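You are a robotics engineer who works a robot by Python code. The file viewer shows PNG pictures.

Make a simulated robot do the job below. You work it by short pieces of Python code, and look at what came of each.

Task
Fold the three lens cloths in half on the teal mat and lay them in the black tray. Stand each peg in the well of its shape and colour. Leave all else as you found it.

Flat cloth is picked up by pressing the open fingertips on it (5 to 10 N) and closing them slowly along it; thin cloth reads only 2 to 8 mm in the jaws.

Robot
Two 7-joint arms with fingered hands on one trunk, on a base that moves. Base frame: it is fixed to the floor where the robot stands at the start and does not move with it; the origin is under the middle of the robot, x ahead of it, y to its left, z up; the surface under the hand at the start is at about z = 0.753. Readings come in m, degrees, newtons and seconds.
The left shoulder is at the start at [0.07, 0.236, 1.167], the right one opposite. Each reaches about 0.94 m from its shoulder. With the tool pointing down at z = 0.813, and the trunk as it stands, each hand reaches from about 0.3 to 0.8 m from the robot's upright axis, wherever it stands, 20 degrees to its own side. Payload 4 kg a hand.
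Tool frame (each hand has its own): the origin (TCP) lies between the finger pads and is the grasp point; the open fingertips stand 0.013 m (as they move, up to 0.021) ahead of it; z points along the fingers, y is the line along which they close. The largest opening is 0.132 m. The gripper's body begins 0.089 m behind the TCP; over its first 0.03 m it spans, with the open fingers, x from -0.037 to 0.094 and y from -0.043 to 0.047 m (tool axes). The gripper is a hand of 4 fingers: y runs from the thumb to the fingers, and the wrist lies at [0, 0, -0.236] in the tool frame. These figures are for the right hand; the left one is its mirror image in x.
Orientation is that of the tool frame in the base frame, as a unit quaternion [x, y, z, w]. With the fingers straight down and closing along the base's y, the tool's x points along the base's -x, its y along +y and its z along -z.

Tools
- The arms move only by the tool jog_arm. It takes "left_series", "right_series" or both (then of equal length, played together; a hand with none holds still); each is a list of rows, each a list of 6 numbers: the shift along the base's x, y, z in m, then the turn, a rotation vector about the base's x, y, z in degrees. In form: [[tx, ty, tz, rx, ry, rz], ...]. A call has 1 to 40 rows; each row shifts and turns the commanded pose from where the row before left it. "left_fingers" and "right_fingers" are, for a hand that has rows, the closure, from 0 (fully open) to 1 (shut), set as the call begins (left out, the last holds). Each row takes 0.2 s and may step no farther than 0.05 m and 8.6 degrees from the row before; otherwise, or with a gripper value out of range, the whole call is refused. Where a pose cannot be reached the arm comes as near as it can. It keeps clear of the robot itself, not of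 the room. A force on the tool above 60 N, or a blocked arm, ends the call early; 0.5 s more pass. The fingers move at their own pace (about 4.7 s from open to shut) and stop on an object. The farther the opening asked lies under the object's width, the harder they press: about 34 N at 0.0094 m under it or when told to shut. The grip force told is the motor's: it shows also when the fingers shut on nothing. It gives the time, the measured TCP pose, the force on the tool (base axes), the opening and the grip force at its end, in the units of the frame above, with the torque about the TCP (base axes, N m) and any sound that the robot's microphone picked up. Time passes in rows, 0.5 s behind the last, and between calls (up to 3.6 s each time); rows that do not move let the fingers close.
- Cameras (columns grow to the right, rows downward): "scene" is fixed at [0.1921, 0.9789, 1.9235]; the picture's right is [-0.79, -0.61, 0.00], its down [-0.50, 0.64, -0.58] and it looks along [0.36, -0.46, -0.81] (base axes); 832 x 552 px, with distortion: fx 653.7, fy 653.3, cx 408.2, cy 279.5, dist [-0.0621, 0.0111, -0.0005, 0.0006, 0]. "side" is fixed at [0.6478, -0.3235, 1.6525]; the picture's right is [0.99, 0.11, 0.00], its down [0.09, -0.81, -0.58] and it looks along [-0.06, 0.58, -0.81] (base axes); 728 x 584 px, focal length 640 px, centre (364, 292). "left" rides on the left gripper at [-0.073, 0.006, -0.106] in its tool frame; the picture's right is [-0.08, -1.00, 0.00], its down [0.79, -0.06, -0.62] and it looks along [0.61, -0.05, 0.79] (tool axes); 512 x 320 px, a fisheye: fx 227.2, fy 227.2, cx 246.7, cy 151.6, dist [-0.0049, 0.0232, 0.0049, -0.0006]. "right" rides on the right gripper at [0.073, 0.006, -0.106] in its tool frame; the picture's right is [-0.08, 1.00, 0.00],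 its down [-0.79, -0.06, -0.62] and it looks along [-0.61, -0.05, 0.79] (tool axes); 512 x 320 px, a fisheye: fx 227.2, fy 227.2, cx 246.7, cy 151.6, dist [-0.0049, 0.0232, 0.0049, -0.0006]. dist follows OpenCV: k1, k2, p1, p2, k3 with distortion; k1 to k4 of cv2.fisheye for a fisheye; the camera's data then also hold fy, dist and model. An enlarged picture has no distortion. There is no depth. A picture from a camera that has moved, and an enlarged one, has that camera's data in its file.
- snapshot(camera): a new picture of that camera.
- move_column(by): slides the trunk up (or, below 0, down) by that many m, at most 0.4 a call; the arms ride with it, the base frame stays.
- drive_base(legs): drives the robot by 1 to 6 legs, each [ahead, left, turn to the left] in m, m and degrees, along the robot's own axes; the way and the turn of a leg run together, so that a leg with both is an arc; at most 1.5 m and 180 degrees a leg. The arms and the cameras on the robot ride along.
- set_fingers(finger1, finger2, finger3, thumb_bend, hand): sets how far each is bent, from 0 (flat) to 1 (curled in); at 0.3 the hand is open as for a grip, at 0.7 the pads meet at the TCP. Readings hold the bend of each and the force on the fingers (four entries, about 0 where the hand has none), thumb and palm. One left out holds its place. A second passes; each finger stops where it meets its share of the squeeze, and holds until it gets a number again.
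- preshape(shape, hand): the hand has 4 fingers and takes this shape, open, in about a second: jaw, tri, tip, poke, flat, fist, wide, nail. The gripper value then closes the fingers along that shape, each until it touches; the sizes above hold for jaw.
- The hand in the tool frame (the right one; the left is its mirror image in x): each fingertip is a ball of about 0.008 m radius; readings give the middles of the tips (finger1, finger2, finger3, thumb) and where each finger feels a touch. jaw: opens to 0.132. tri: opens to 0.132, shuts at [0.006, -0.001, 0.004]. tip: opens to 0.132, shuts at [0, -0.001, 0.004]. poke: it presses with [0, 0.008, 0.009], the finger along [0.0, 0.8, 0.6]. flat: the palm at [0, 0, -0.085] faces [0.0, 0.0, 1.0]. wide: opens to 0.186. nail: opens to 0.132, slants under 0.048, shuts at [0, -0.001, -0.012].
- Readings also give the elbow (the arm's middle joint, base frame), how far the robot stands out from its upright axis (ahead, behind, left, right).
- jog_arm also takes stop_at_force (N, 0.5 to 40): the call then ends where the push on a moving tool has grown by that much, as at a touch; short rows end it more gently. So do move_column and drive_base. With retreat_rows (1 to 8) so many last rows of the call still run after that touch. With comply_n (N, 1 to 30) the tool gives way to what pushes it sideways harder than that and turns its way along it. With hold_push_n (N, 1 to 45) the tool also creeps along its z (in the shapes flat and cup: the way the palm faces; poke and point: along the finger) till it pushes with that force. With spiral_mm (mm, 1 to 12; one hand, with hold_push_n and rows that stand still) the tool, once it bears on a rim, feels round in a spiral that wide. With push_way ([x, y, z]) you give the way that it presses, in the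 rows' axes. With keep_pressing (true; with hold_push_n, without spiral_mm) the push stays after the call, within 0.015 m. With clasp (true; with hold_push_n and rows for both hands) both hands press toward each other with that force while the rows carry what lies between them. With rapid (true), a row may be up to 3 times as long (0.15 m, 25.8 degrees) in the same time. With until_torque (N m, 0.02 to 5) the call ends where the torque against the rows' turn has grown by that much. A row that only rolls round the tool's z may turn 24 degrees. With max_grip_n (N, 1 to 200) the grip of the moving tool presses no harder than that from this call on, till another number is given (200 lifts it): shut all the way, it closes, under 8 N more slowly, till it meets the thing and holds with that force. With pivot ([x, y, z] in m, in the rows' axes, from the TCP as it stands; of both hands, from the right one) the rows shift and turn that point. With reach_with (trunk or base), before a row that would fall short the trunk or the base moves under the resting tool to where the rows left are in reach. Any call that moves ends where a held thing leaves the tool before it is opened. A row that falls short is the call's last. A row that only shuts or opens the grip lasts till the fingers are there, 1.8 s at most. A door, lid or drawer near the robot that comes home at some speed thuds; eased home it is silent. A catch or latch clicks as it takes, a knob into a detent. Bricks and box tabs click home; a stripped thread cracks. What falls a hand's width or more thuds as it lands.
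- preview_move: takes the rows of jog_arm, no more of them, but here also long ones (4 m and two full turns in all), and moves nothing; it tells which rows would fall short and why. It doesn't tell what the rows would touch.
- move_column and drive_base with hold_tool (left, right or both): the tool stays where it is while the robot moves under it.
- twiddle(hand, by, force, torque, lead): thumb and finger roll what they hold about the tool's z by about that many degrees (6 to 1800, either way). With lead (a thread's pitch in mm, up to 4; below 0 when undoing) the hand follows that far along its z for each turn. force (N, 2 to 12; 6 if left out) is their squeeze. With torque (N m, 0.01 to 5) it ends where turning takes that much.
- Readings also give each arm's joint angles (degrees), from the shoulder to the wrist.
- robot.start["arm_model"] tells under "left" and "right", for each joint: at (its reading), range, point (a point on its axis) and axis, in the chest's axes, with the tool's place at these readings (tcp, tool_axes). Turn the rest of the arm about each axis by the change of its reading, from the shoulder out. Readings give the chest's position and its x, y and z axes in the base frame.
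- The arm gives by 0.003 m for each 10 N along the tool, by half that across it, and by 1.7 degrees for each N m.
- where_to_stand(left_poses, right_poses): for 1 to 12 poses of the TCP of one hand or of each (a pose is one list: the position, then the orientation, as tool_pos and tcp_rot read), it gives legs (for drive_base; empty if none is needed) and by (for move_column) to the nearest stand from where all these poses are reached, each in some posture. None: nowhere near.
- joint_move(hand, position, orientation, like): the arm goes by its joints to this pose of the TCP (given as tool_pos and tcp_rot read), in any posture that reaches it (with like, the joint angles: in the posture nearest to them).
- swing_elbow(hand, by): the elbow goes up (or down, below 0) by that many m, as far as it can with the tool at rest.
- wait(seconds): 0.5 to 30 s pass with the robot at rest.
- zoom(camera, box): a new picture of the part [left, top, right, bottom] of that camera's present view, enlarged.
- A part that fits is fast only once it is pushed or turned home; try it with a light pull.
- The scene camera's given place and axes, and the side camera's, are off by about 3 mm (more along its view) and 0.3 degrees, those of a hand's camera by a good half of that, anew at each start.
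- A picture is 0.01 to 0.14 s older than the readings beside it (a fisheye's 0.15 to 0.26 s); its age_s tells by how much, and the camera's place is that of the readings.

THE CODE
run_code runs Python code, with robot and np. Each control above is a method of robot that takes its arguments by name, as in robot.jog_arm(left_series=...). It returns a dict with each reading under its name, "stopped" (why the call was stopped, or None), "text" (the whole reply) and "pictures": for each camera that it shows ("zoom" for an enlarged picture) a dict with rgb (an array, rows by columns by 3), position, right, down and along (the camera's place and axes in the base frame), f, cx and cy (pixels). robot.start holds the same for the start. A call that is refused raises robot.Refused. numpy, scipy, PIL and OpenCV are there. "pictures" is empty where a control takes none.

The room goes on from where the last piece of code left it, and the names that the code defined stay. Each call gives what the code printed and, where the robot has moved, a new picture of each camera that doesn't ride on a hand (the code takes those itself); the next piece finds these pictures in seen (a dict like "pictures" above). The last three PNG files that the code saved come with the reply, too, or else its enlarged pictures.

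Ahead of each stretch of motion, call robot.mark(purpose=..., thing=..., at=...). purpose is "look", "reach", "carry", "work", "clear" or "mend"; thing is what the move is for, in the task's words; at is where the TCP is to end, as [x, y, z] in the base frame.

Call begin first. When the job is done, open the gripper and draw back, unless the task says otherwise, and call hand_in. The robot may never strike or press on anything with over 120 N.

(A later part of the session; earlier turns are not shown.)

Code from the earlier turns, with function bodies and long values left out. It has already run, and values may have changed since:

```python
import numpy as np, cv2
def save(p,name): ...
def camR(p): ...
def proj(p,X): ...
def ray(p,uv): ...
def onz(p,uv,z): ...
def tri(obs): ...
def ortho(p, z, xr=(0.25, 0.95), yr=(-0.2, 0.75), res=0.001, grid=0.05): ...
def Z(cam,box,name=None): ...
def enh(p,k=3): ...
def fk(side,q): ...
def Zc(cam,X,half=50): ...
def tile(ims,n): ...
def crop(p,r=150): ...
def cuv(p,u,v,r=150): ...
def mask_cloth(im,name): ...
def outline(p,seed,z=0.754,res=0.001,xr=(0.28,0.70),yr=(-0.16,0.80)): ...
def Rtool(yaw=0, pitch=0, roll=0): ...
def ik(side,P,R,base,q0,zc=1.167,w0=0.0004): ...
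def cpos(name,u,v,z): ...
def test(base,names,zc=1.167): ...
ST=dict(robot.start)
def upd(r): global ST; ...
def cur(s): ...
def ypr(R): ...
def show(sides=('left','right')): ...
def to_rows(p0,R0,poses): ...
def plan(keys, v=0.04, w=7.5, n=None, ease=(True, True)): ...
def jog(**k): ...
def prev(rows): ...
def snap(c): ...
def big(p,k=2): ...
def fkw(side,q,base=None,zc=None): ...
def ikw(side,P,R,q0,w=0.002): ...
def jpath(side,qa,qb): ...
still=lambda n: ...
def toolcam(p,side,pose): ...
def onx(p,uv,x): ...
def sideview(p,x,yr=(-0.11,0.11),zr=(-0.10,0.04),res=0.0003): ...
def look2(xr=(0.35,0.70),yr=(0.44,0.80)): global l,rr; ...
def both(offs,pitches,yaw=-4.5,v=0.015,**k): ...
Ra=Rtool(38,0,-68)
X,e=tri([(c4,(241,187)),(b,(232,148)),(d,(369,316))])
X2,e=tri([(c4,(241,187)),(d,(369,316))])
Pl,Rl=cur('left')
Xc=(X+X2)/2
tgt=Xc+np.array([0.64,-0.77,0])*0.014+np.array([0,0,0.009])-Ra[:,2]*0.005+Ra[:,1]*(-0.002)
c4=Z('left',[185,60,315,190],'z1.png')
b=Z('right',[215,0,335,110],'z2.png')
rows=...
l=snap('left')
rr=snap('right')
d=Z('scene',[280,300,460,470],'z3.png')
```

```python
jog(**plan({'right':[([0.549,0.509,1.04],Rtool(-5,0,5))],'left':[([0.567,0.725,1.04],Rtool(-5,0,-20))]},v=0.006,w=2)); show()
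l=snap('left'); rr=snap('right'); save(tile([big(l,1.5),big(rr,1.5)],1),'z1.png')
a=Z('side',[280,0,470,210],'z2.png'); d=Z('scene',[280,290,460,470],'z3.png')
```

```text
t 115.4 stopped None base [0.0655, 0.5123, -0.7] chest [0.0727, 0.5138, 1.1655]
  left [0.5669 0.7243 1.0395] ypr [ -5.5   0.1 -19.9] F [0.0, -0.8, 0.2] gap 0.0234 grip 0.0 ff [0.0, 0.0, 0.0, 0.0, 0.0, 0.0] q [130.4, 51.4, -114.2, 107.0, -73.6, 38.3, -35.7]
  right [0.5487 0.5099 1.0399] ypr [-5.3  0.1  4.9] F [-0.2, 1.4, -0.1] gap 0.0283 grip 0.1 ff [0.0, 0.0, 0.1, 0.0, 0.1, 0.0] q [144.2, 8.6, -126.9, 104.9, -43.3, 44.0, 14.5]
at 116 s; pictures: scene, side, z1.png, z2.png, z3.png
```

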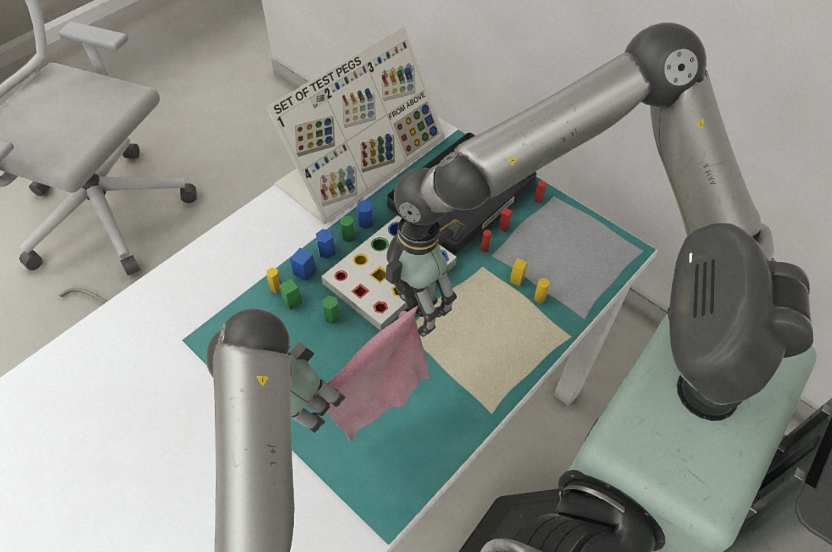

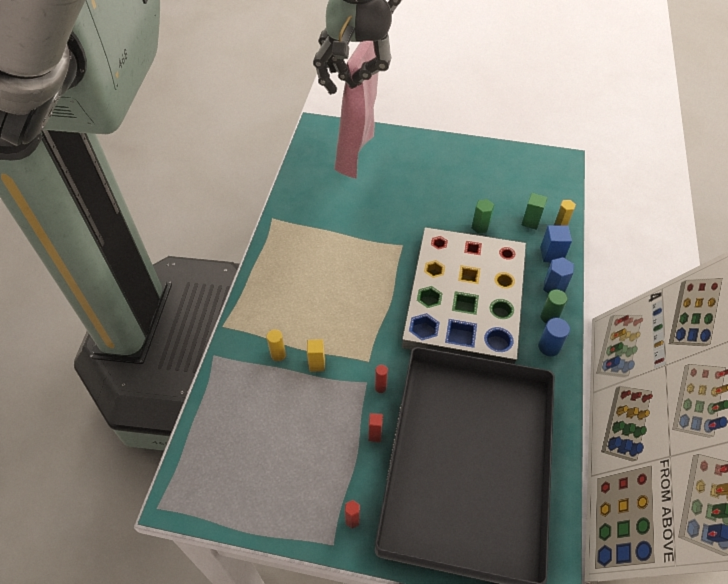

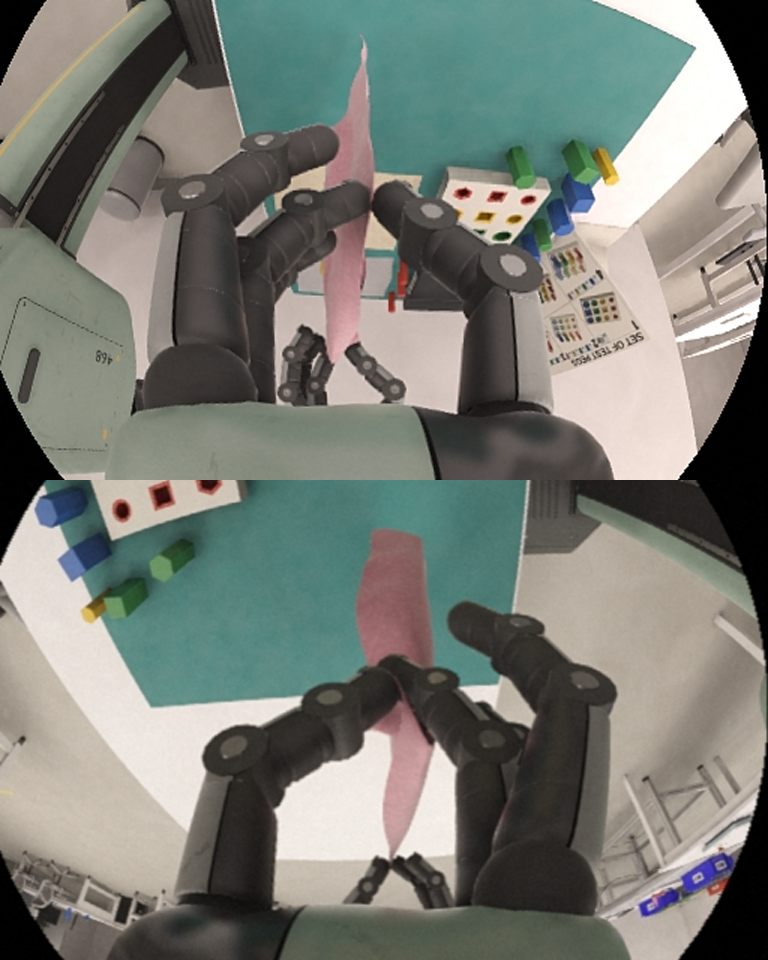

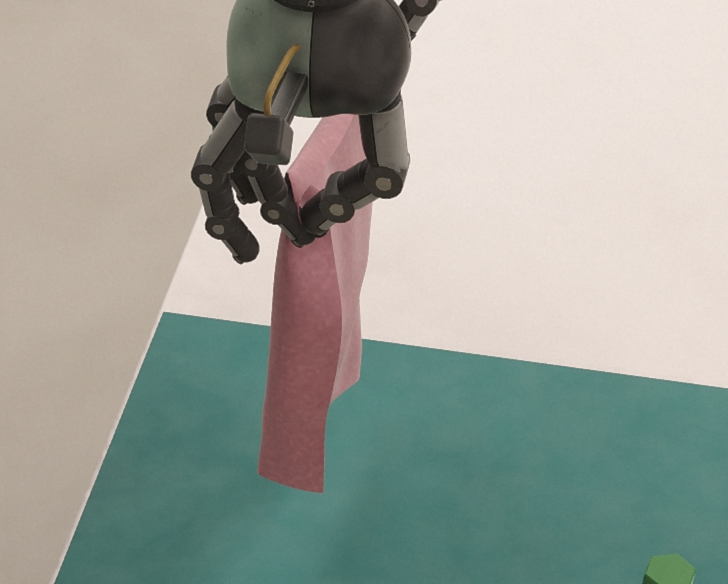

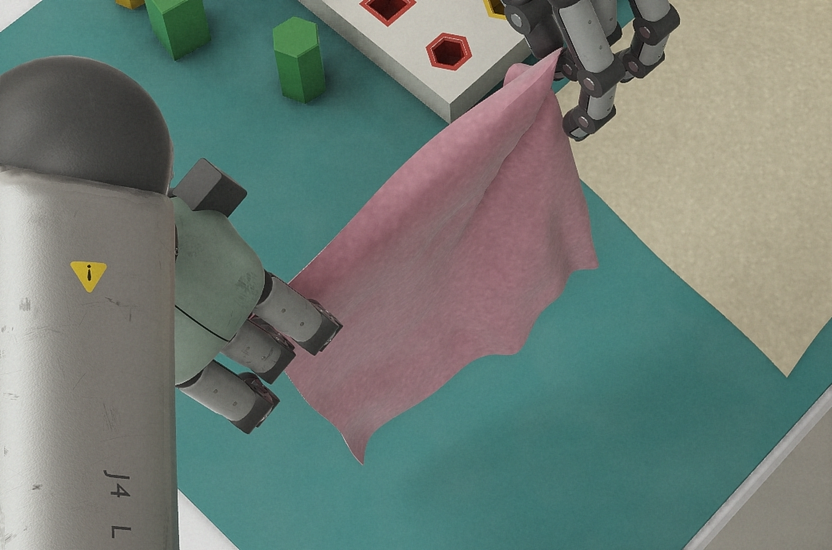

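```python
rows=plan({'right':[([0.549,0.514,1.04],Rtool(-70,0,0))]},v=0.006,w=6); prev(rows)
jog(**rows); show()
l=snap('left'); rr=snap('right'); save(tile([big(l,1.5),big(rr,1.5)],1),'z1.png')
a=Z('side',[280,0,470,210],'z2.png'); d=Z('scene',[280,290,460,470],'z3.png')
```

```text
every row is in reach
right fingertips at the last pose, as now bent (base frame): [[0.513, 0.543, 1.033], [0.544, 0.526, 1.03], [0.553, 0.568, 1.035], [0.547, 0.519, 1.041]]
t 123.1 stopped None base [0.0655, 0.5123, -0.7] chest [0.0725, 0.5142, 1.1657]
  left [0.5668 0.7247 1.0395] ypr [ -5.5   0.1 -19.9] F [0.0, 0.2, 0.2] gap 0.0234 grip 0.1 ff [0.0, 0.0, 0.1, 0.1, 0.0, 0.0] q [130.4, 51.4, -114.2, 107.1, -73.6, 38.2, -35.6]
  right [0.5489 0.5146 1.04  ] ypr [-69.8  -0.1   0.2] F [-0.3, 0.1, 0.0] gap 0.028 grip 0.1 ff [0.0, 0.1, 0.0, 0.0, 0.0, 0.0] q [138.4, 6.7, -118.7, 100.0, -59.1, 43.1, 72.6]
at 124 s; pictures: scene, side, z1.png, z2.png, z3.png
```

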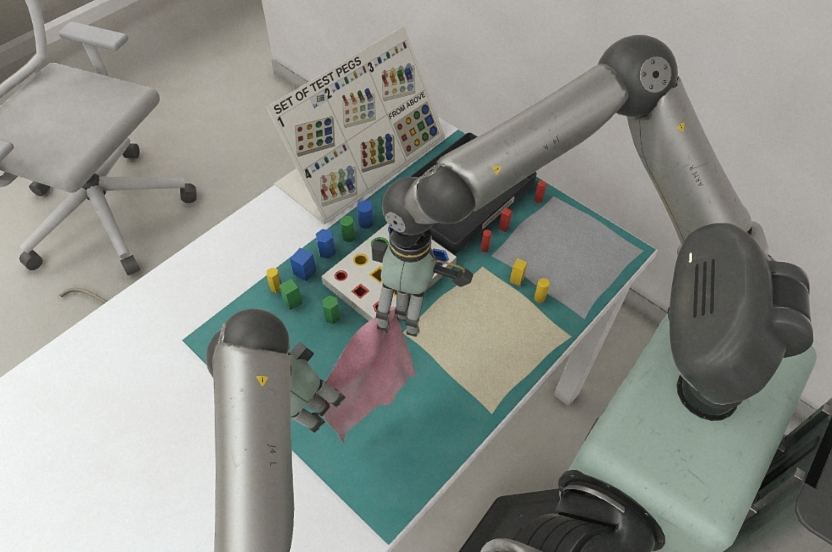

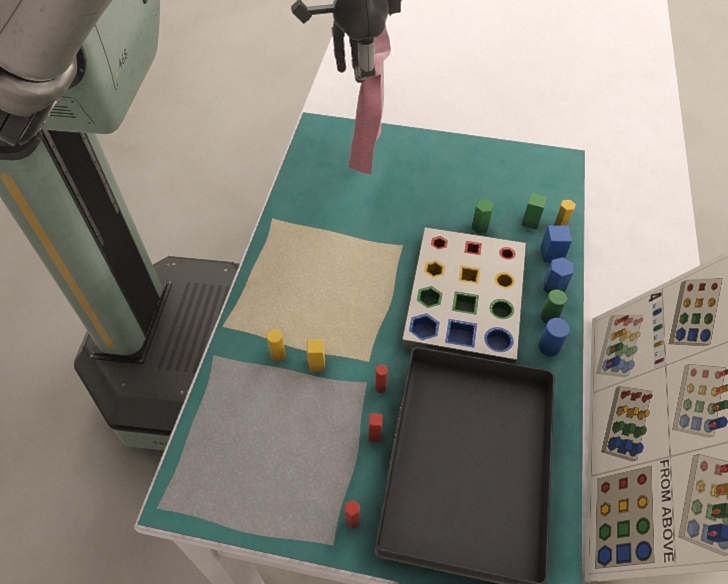

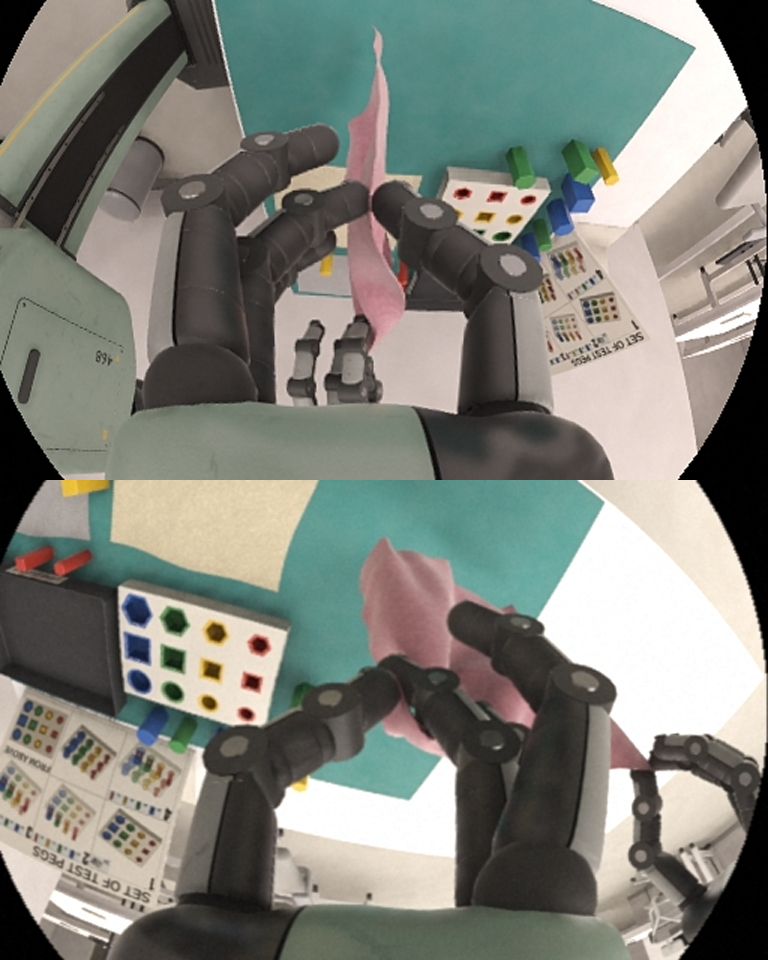

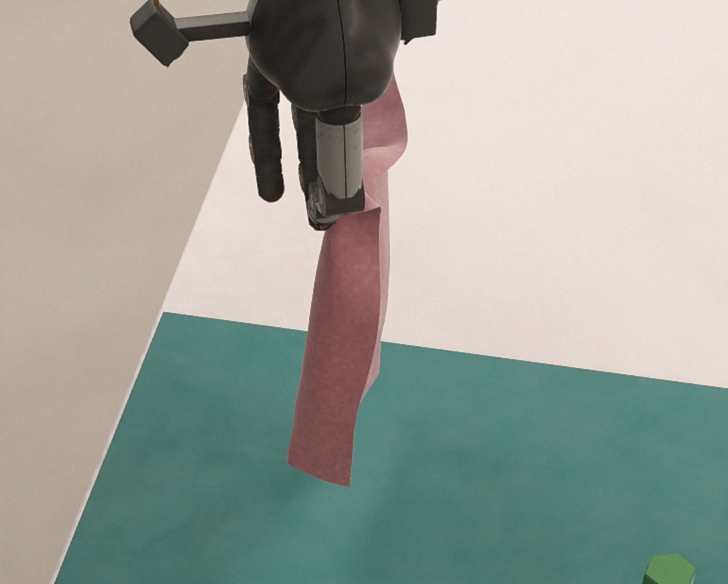

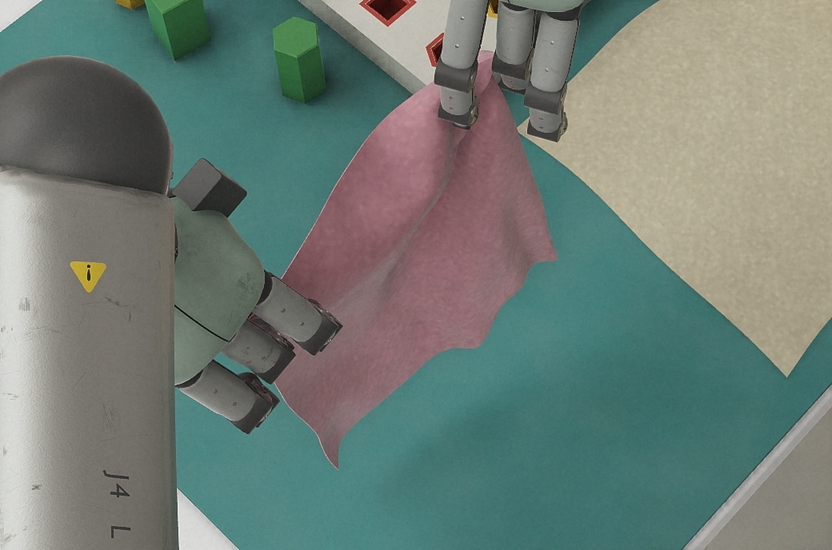

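```python
robot.mark(purpose='work',thing='pink lens cloth: lay its lower half on the mat',at=[0.515,0.73,0.885])
def pair(c,z,half,yaw=-5):
    lv=np.array([-np.sin(np.radians(yaw)),np.cos(np.radians(yaw)),0]); C=np.array([c[0],c[1],z]); return C+lv*half,C-lv*half
ks={'left':[],'right':[]}
for (x,y,z),yr,rl in (((0.675,0.615,1.03),-40,-15),((0.655,0.617,0.985),-25,-12),((0.58,0.623,0.93),-10,-10),((0.505,0.63,0.885),-5,-10)):
    A,B=pair((x,y),z,0.1055); ks['left'].append((A,Rtool(-5,0,rl))); ks['right'].append((B,Rtool(yr,0,0)))
rows=plan(ks,v=0.016,w=5); print(len(rows['left_series'])); prev(rows)
jog(**rows); show()
look2(xr=(0.38,0.73),yr=(0.44,0.80)); a=Z('side',[290,70,470,230],'z2.png')
```

```text
24
every row is in reach
left fingertips at the last pose, as now bent (base frame): [[0.495, 0.758, 0.876], [0.506, 0.734, 0.88], [0.491, 0.713, 0.884], [0.523, 0.733, 0.882]]
right fingertips at the last pose, as now bent (base frame): [[0.454, 0.505, 0.878], [0.482, 0.525, 0.875], [0.448, 0.551, 0.879], [0.49, 0.525, 0.887]]
t 129.5 stopped None base [0.0655, 0.5123, -0.7] chest [0.0728, 0.5144, 1.1651]
  left [0.5142 0.7348 0.8844] ypr [ -4.7  -0.2 -10.2] F [0.2, 0.0, 0.0] gap 0.0234 grip 0.1 ff [0.0, 0.1, 0.1, 0.1, 0.1, 0.0] q [119.0, 53.8, -121.1, 122.9, -65.8, 14.9, -26.6]
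  right [0.4956 0.5244 0.8842] ypr [-5.1 -0.1 -0.3] F [-0.5, -0.2, -0.4] gap 0.0276 grip 0.2 ff [0.1, 0.1, 0.0, 0.0, 0.0, 0.0] q [126.4, 2.1, -124.0, 112.4, -47.6, 22.5, 22.5]
at 131 s; pictures: scene, side, z1.png, z3.png, z2.png
```

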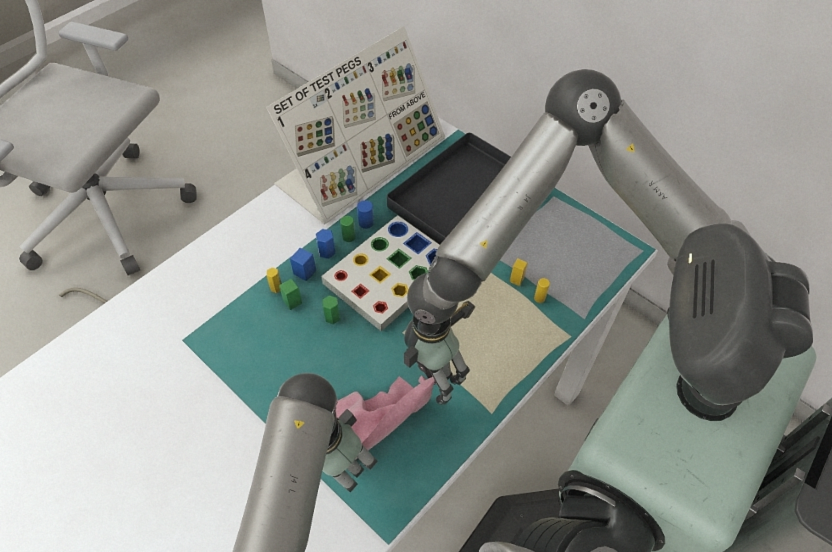

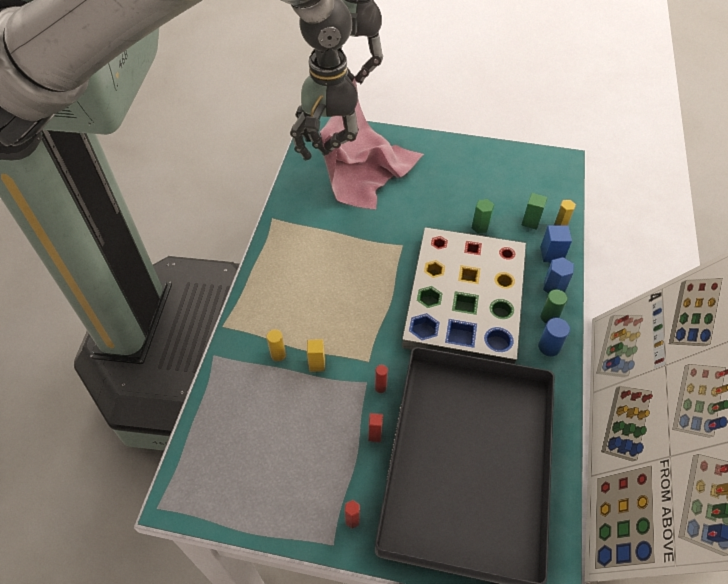

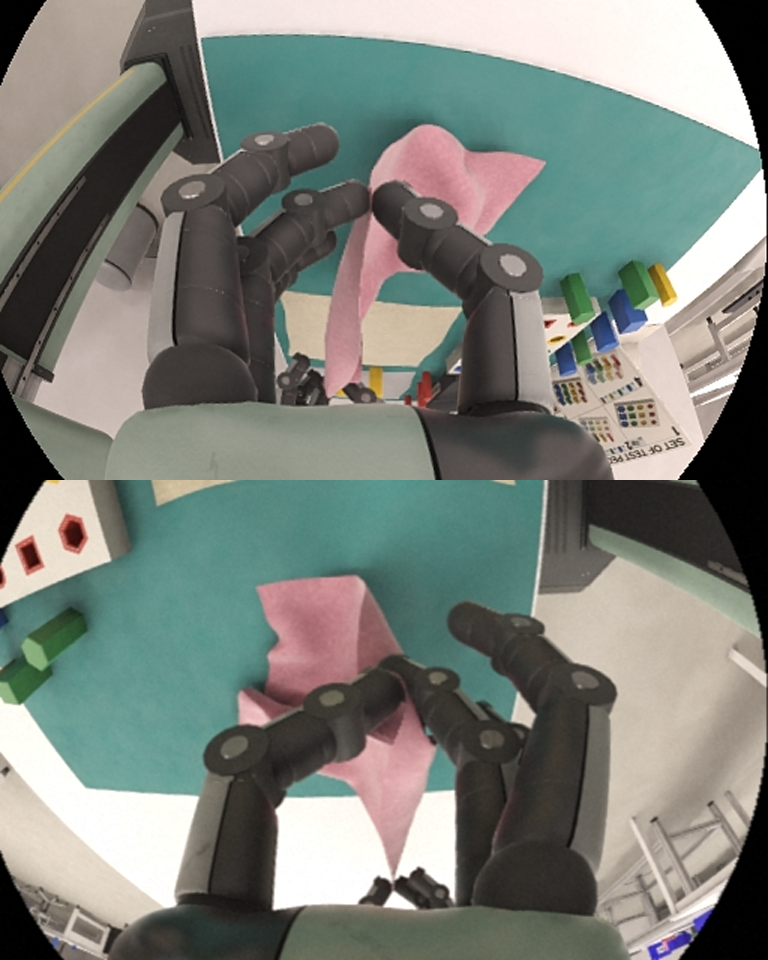

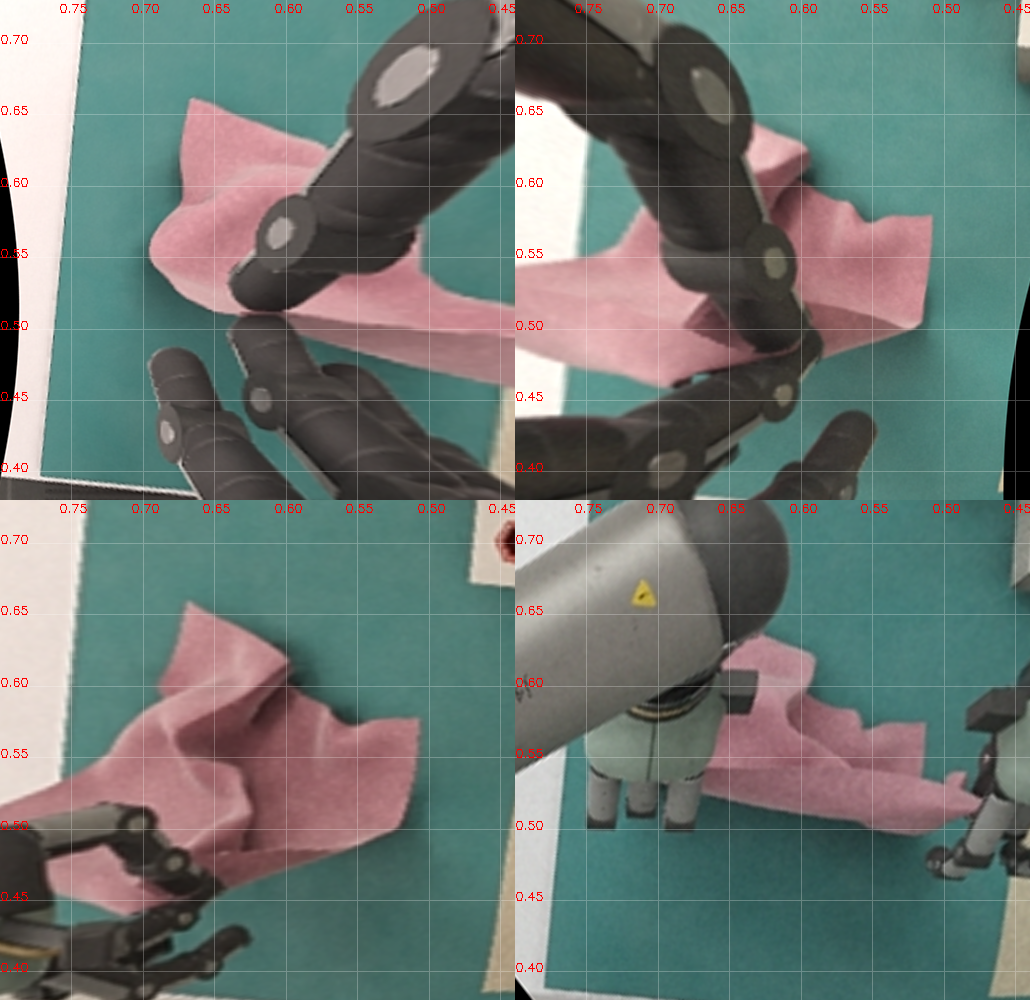

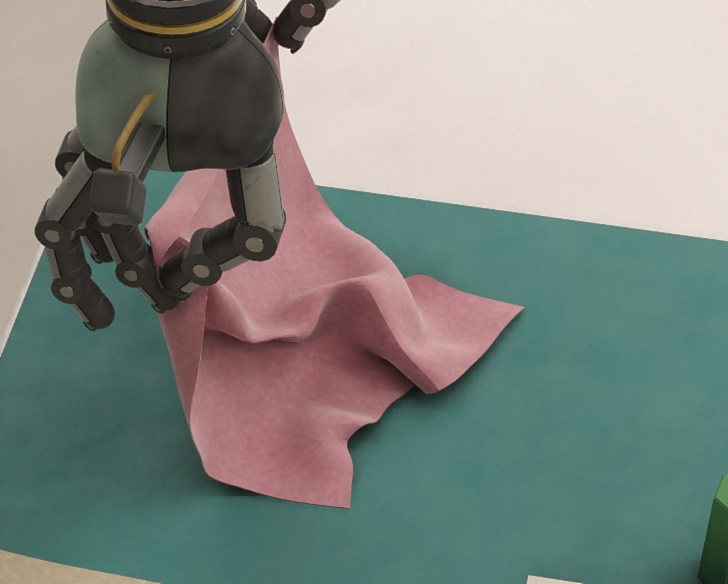

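```python
robot.mark(purpose='mend',thing='pink lens cloth: draw it flat',at=[0.385,0.735,0.83])
rows=plan({'left':[([0.44,0.74,0.865],Rtool(-5,-10,-8)),([0.385,0.742,0.835],Rtool(-5,-22,-5))],'right':[([0.44,0.53,0.855],Rtool(-5,-8,0)),([0.40,0.529,0.82],Rtool(-5,-15,0))]},v=0.014,w=4); prev(rows)
jog(**rows); show()
look2(xr=(0.33,0.68),yr=(0.44,0.80)); a=Z('side',[260,70,440,230],'z2.png')
```

```text
every row is in reach
left fingertips at the last pose, as now bent (base frame): [[0.365, 0.766, 0.837], [0.375, 0.742, 0.834], [0.362, 0.72, 0.84], [0.392, 0.741, 0.829]]
right fingertips at the last pose, as now bent (base frame): [[0.358, 0.509, 0.824], [0.385, 0.53, 0.815], [0.353, 0.556, 0.828], [0.395, 0.529, 0.825]]
t 133.7 stopped None base [0.0655, 0.5123, -0.7] chest [0.0727, 0.5141, 1.1651]
  left [0.3847 0.7414 0.835 ] ypr [ -4.9 -21.8  -5.1] F [0.3, -0.1, 0.3] gap 0.0234 grip 0.1 ff [0.0, 0.1, 0.0, 0.0, 0.1, 0.0] q [112.8, 49.0, -125.8, 129.1, -69.1, 22.5, -18.6]
  right [0.4    0.5286 0.8207] ypr [ -5.  -14.9   0.3] F [-0.2, 0.2, 0.1] gap 0.0276 grip 0.1 ff [0.1, 0.1, 0.0, 0.1, 0.1, 0.0] q [115.7, 2.5, -124.5, 116.3, -43.1, 22.9, 25.9]
at 134 s; pictures: scene, side, z1.png, z3.png, z2.png
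```

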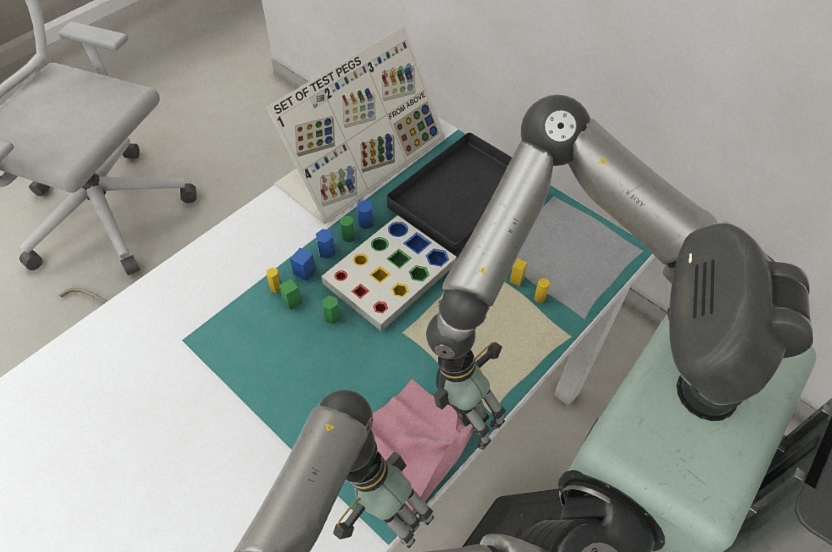

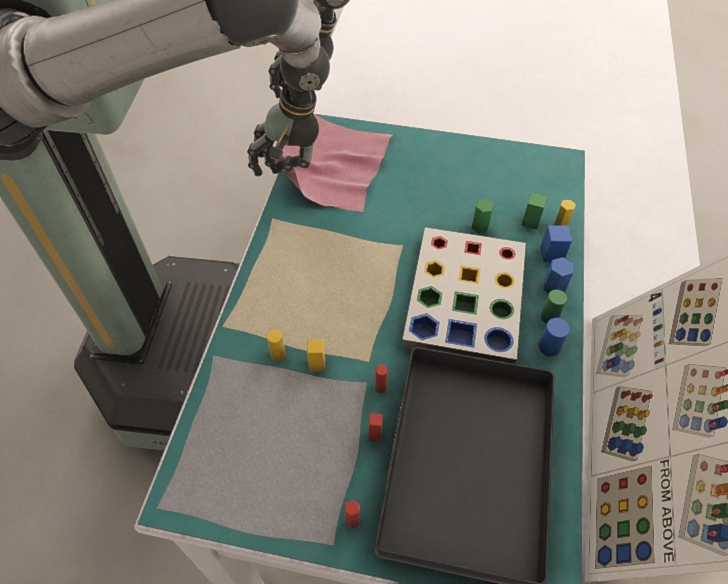

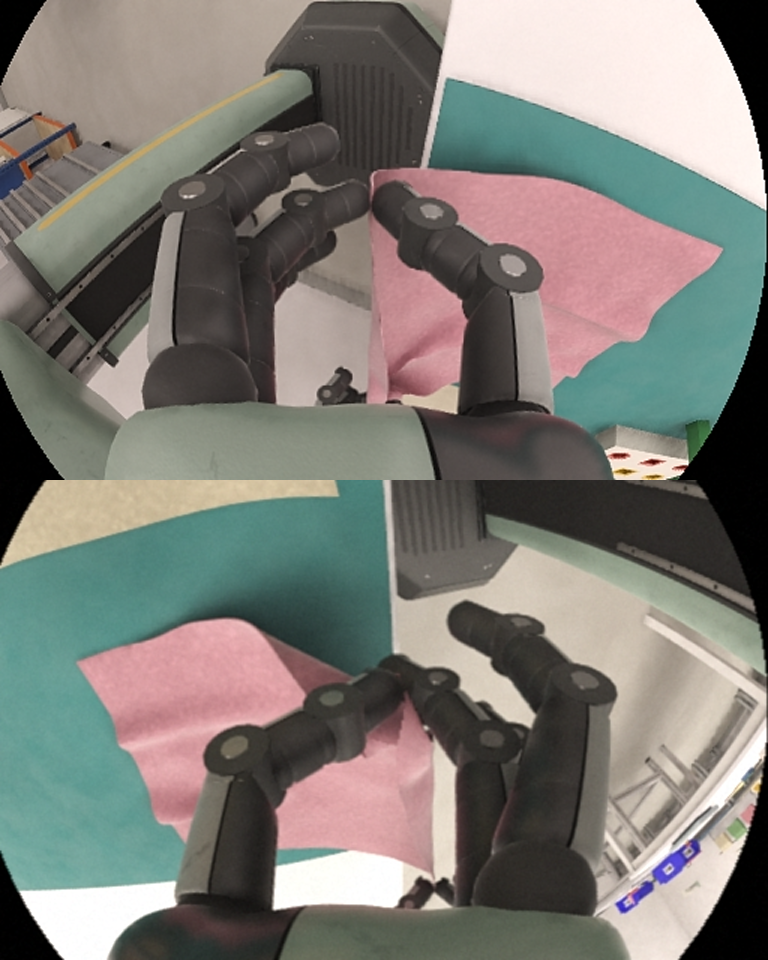

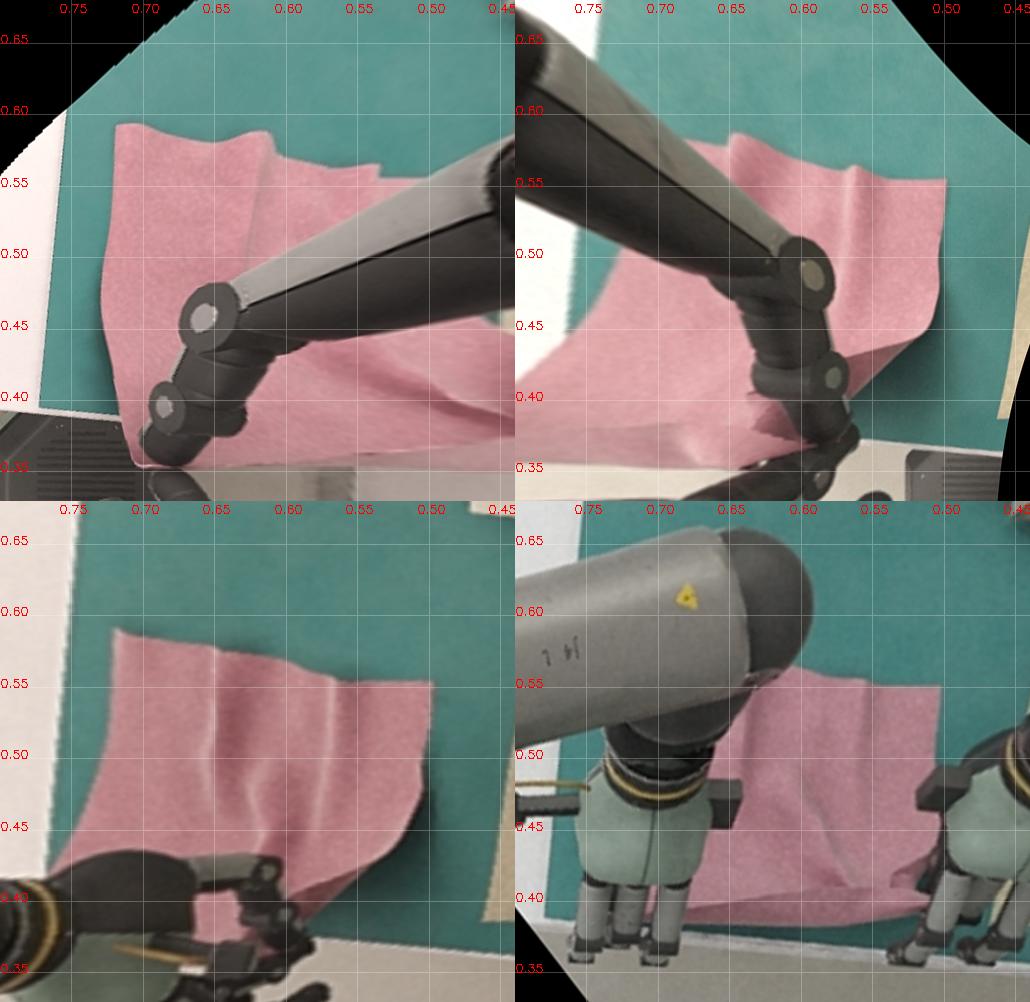

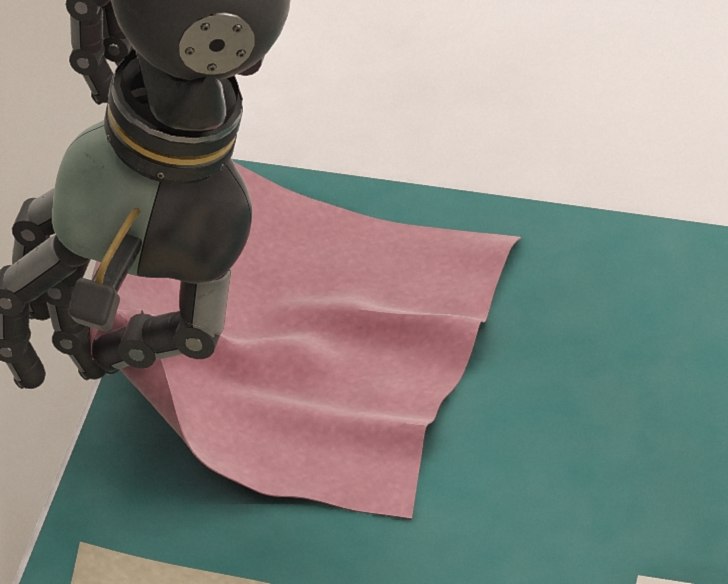

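```python
robot.mark(purpose='work',thing='pink lens cloth: fold edge to edge',at=[0.578,0.716,0.79])
rows=plan({'left':[([0.45,0.735,0.852],Rtool(-7,-20,-8)),([0.525,0.725,0.832],Rtool(-8,-22,-8)),([0.575,0.718,0.79],Rtool(-8,-25,-8))],'right':[([0.44,0.525,0.838],Rtool(-7,-15,0)),([0.492,0.518,0.825],Rtool(-8,-20,0)),([0.528,0.512,0.79],Rtool(-8,-25,0))]},v=0.014,w=4); prev(rows)
jog(**rows); show()
look2(xr=(0.33,0.68),yr=(0.44,0.80)); a=Z('side',[280,90,440,230],'z2.png')
```

```text
every row is in reach
left fingertips at the last pose, as now bent (base frame): [[0.556, 0.743, 0.792], [0.566, 0.719, 0.789], [0.552, 0.698, 0.798], [0.582, 0.717, 0.784]]
right fingertips at the last pose, as now bent (base frame): [[0.486, 0.495, 0.801], [0.512, 0.514, 0.787], [0.485, 0.541, 0.806], [0.524, 0.513, 0.795]]
t 137.8 stopped None base [0.0655, 0.5123, -0.7] chest [0.0737, 0.5131, 1.166]
  left [0.5753 0.7183 0.79  ] ypr [ -8.2 -25.   -7.8] F [-0.2, -0.7, 0.2] gap 0.0234 grip 0.0 ff [0.0, 0.1, 0.1, 0.0, 0.0, 0.0] q [102.1, 22.2, -131.5, 76.8, -69.8, 42.0, -47.1]
  right [0.5283 0.5122 0.7894] ypr [ -7.9 -24.7   0.1] F [0.0, 0.9, -0.4] gap 0.0273 grip 0.0 ff [0.0, 0.0, 0.0, 0.0, 0.1, 0.0] q [104.9, 0.5, -131.2, 82.1, -50.2, 44.7, 1.1]
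at 138 s; pictures: scene, side, z1.png, z3.png, z2.png
```

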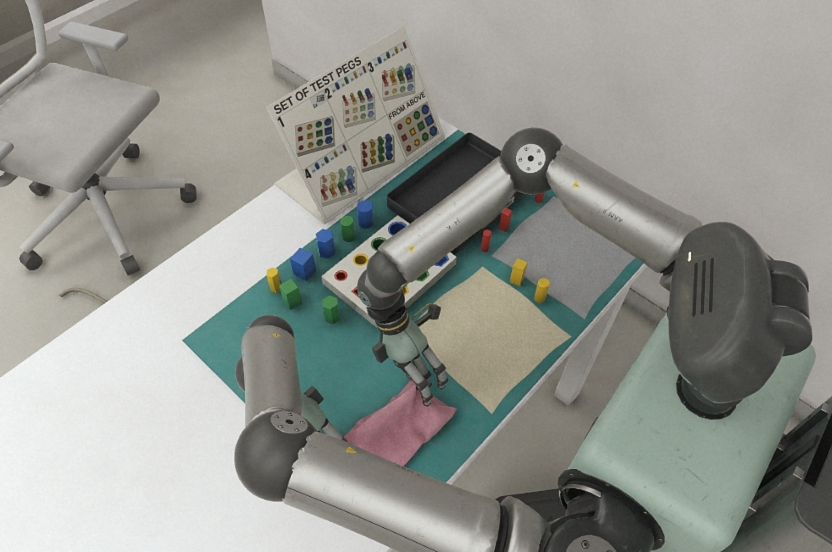

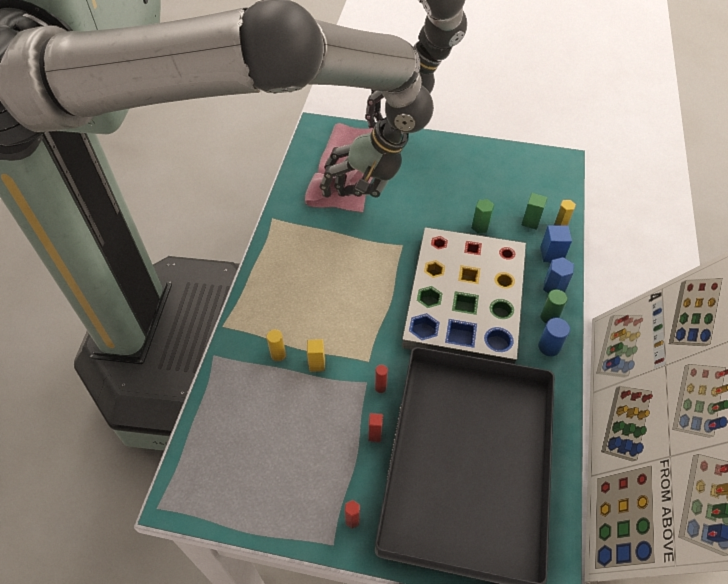

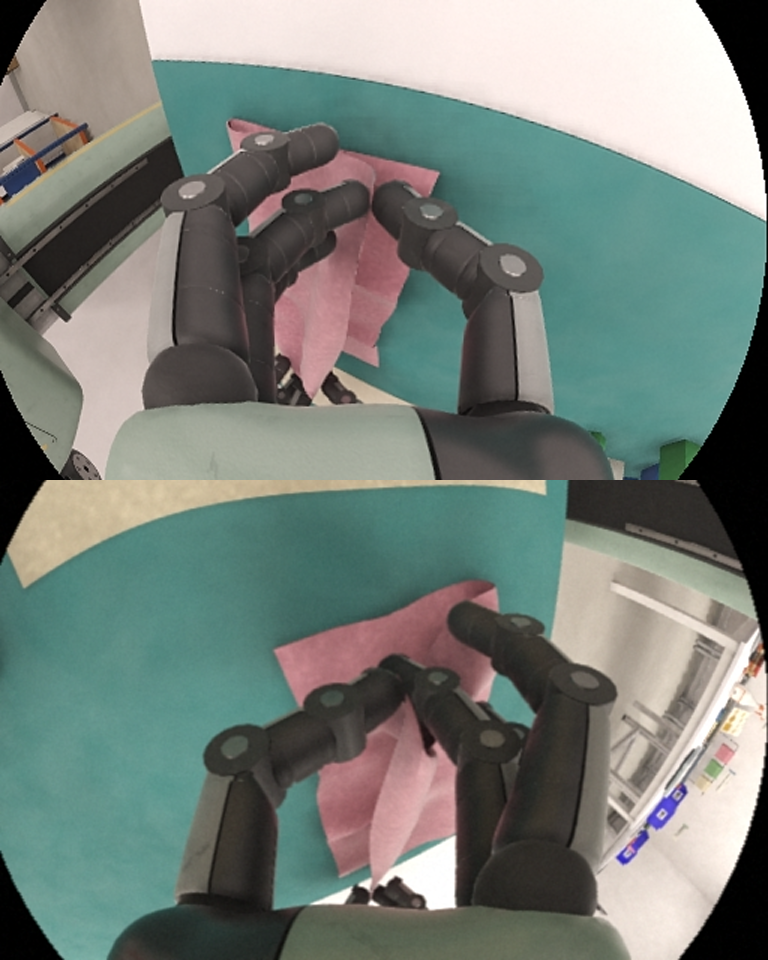

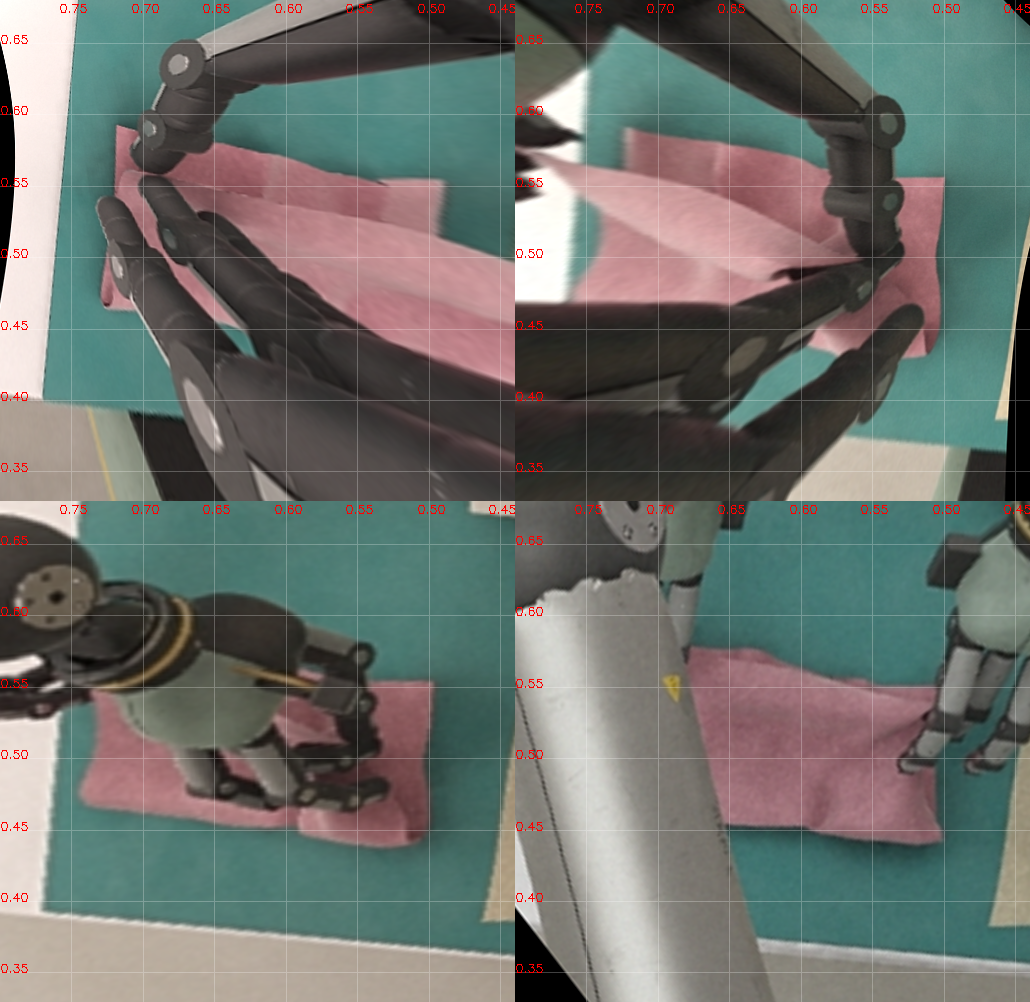

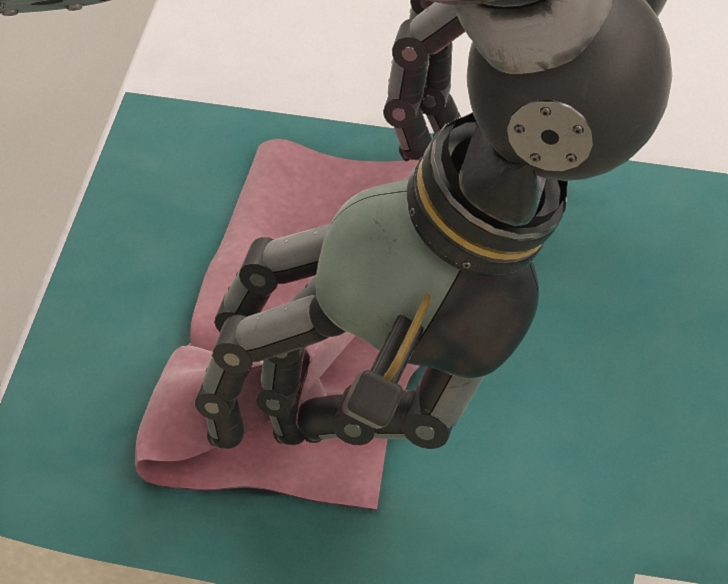

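```python
robot.mark(purpose='clear',thing='pink lens cloth',at=[0.50,0.70,0.84])
jog(left_series=still(1)+[[0.002,0,0.002,0,0,0]]*2,right_series=still(1)+[[0.002,0,0.002,0,0,0]]*2,left_fingers=0.68,right_fingers=0.68)
rows=plan({'left':[([0.590,0.718,0.825],Rtool(-8,-22,-6)),([0.50,0.70,0.85],Rtool(-8,0,0))],'right':[([0.545,0.512,0.825],Rtool(-8,-22,0)),([0.475,0.535,0.85],Rtool(-8,0,0))]},v=0.018,w=5)
jog(**rows); show()
look2(xr=(0.33,0.68),yr=(0.44,0.80)); a=Z('side',[280,90,440,230],'z2.png')
```

```text
t 142.2 stopped None base [0.0656, 0.5123, -0.7] chest [0.0724, 0.5139, 1.1656]
  left [0.4993 0.7001 0.8506] ypr [-7.5 -0.2 -0.6] F [0.0, 0.1, 0.2] gap 0.0413 grip 0.2 ff [0.0, 0.0, 0.1, 0.0, 0.0, 0.0] q [115.7, 39.7, -122.5, 125.1, -65.9, 7.5, -15.9]
  right [0.4749 0.5351 0.85  ] ypr [-7.9 -0.2 -0. ] F [-0.2, 0.0, 0.1] gap 0.0423 grip 0.0 ff [0.0, 0.0, 0.1, 0.0, 0.0, 0.0] q [117.9, 2.1, -119.6, 113.1, -53.6, 15.3, 26.2]
at 142 s; pictures: scene, side, z1.png, z3.png, z2.png
```

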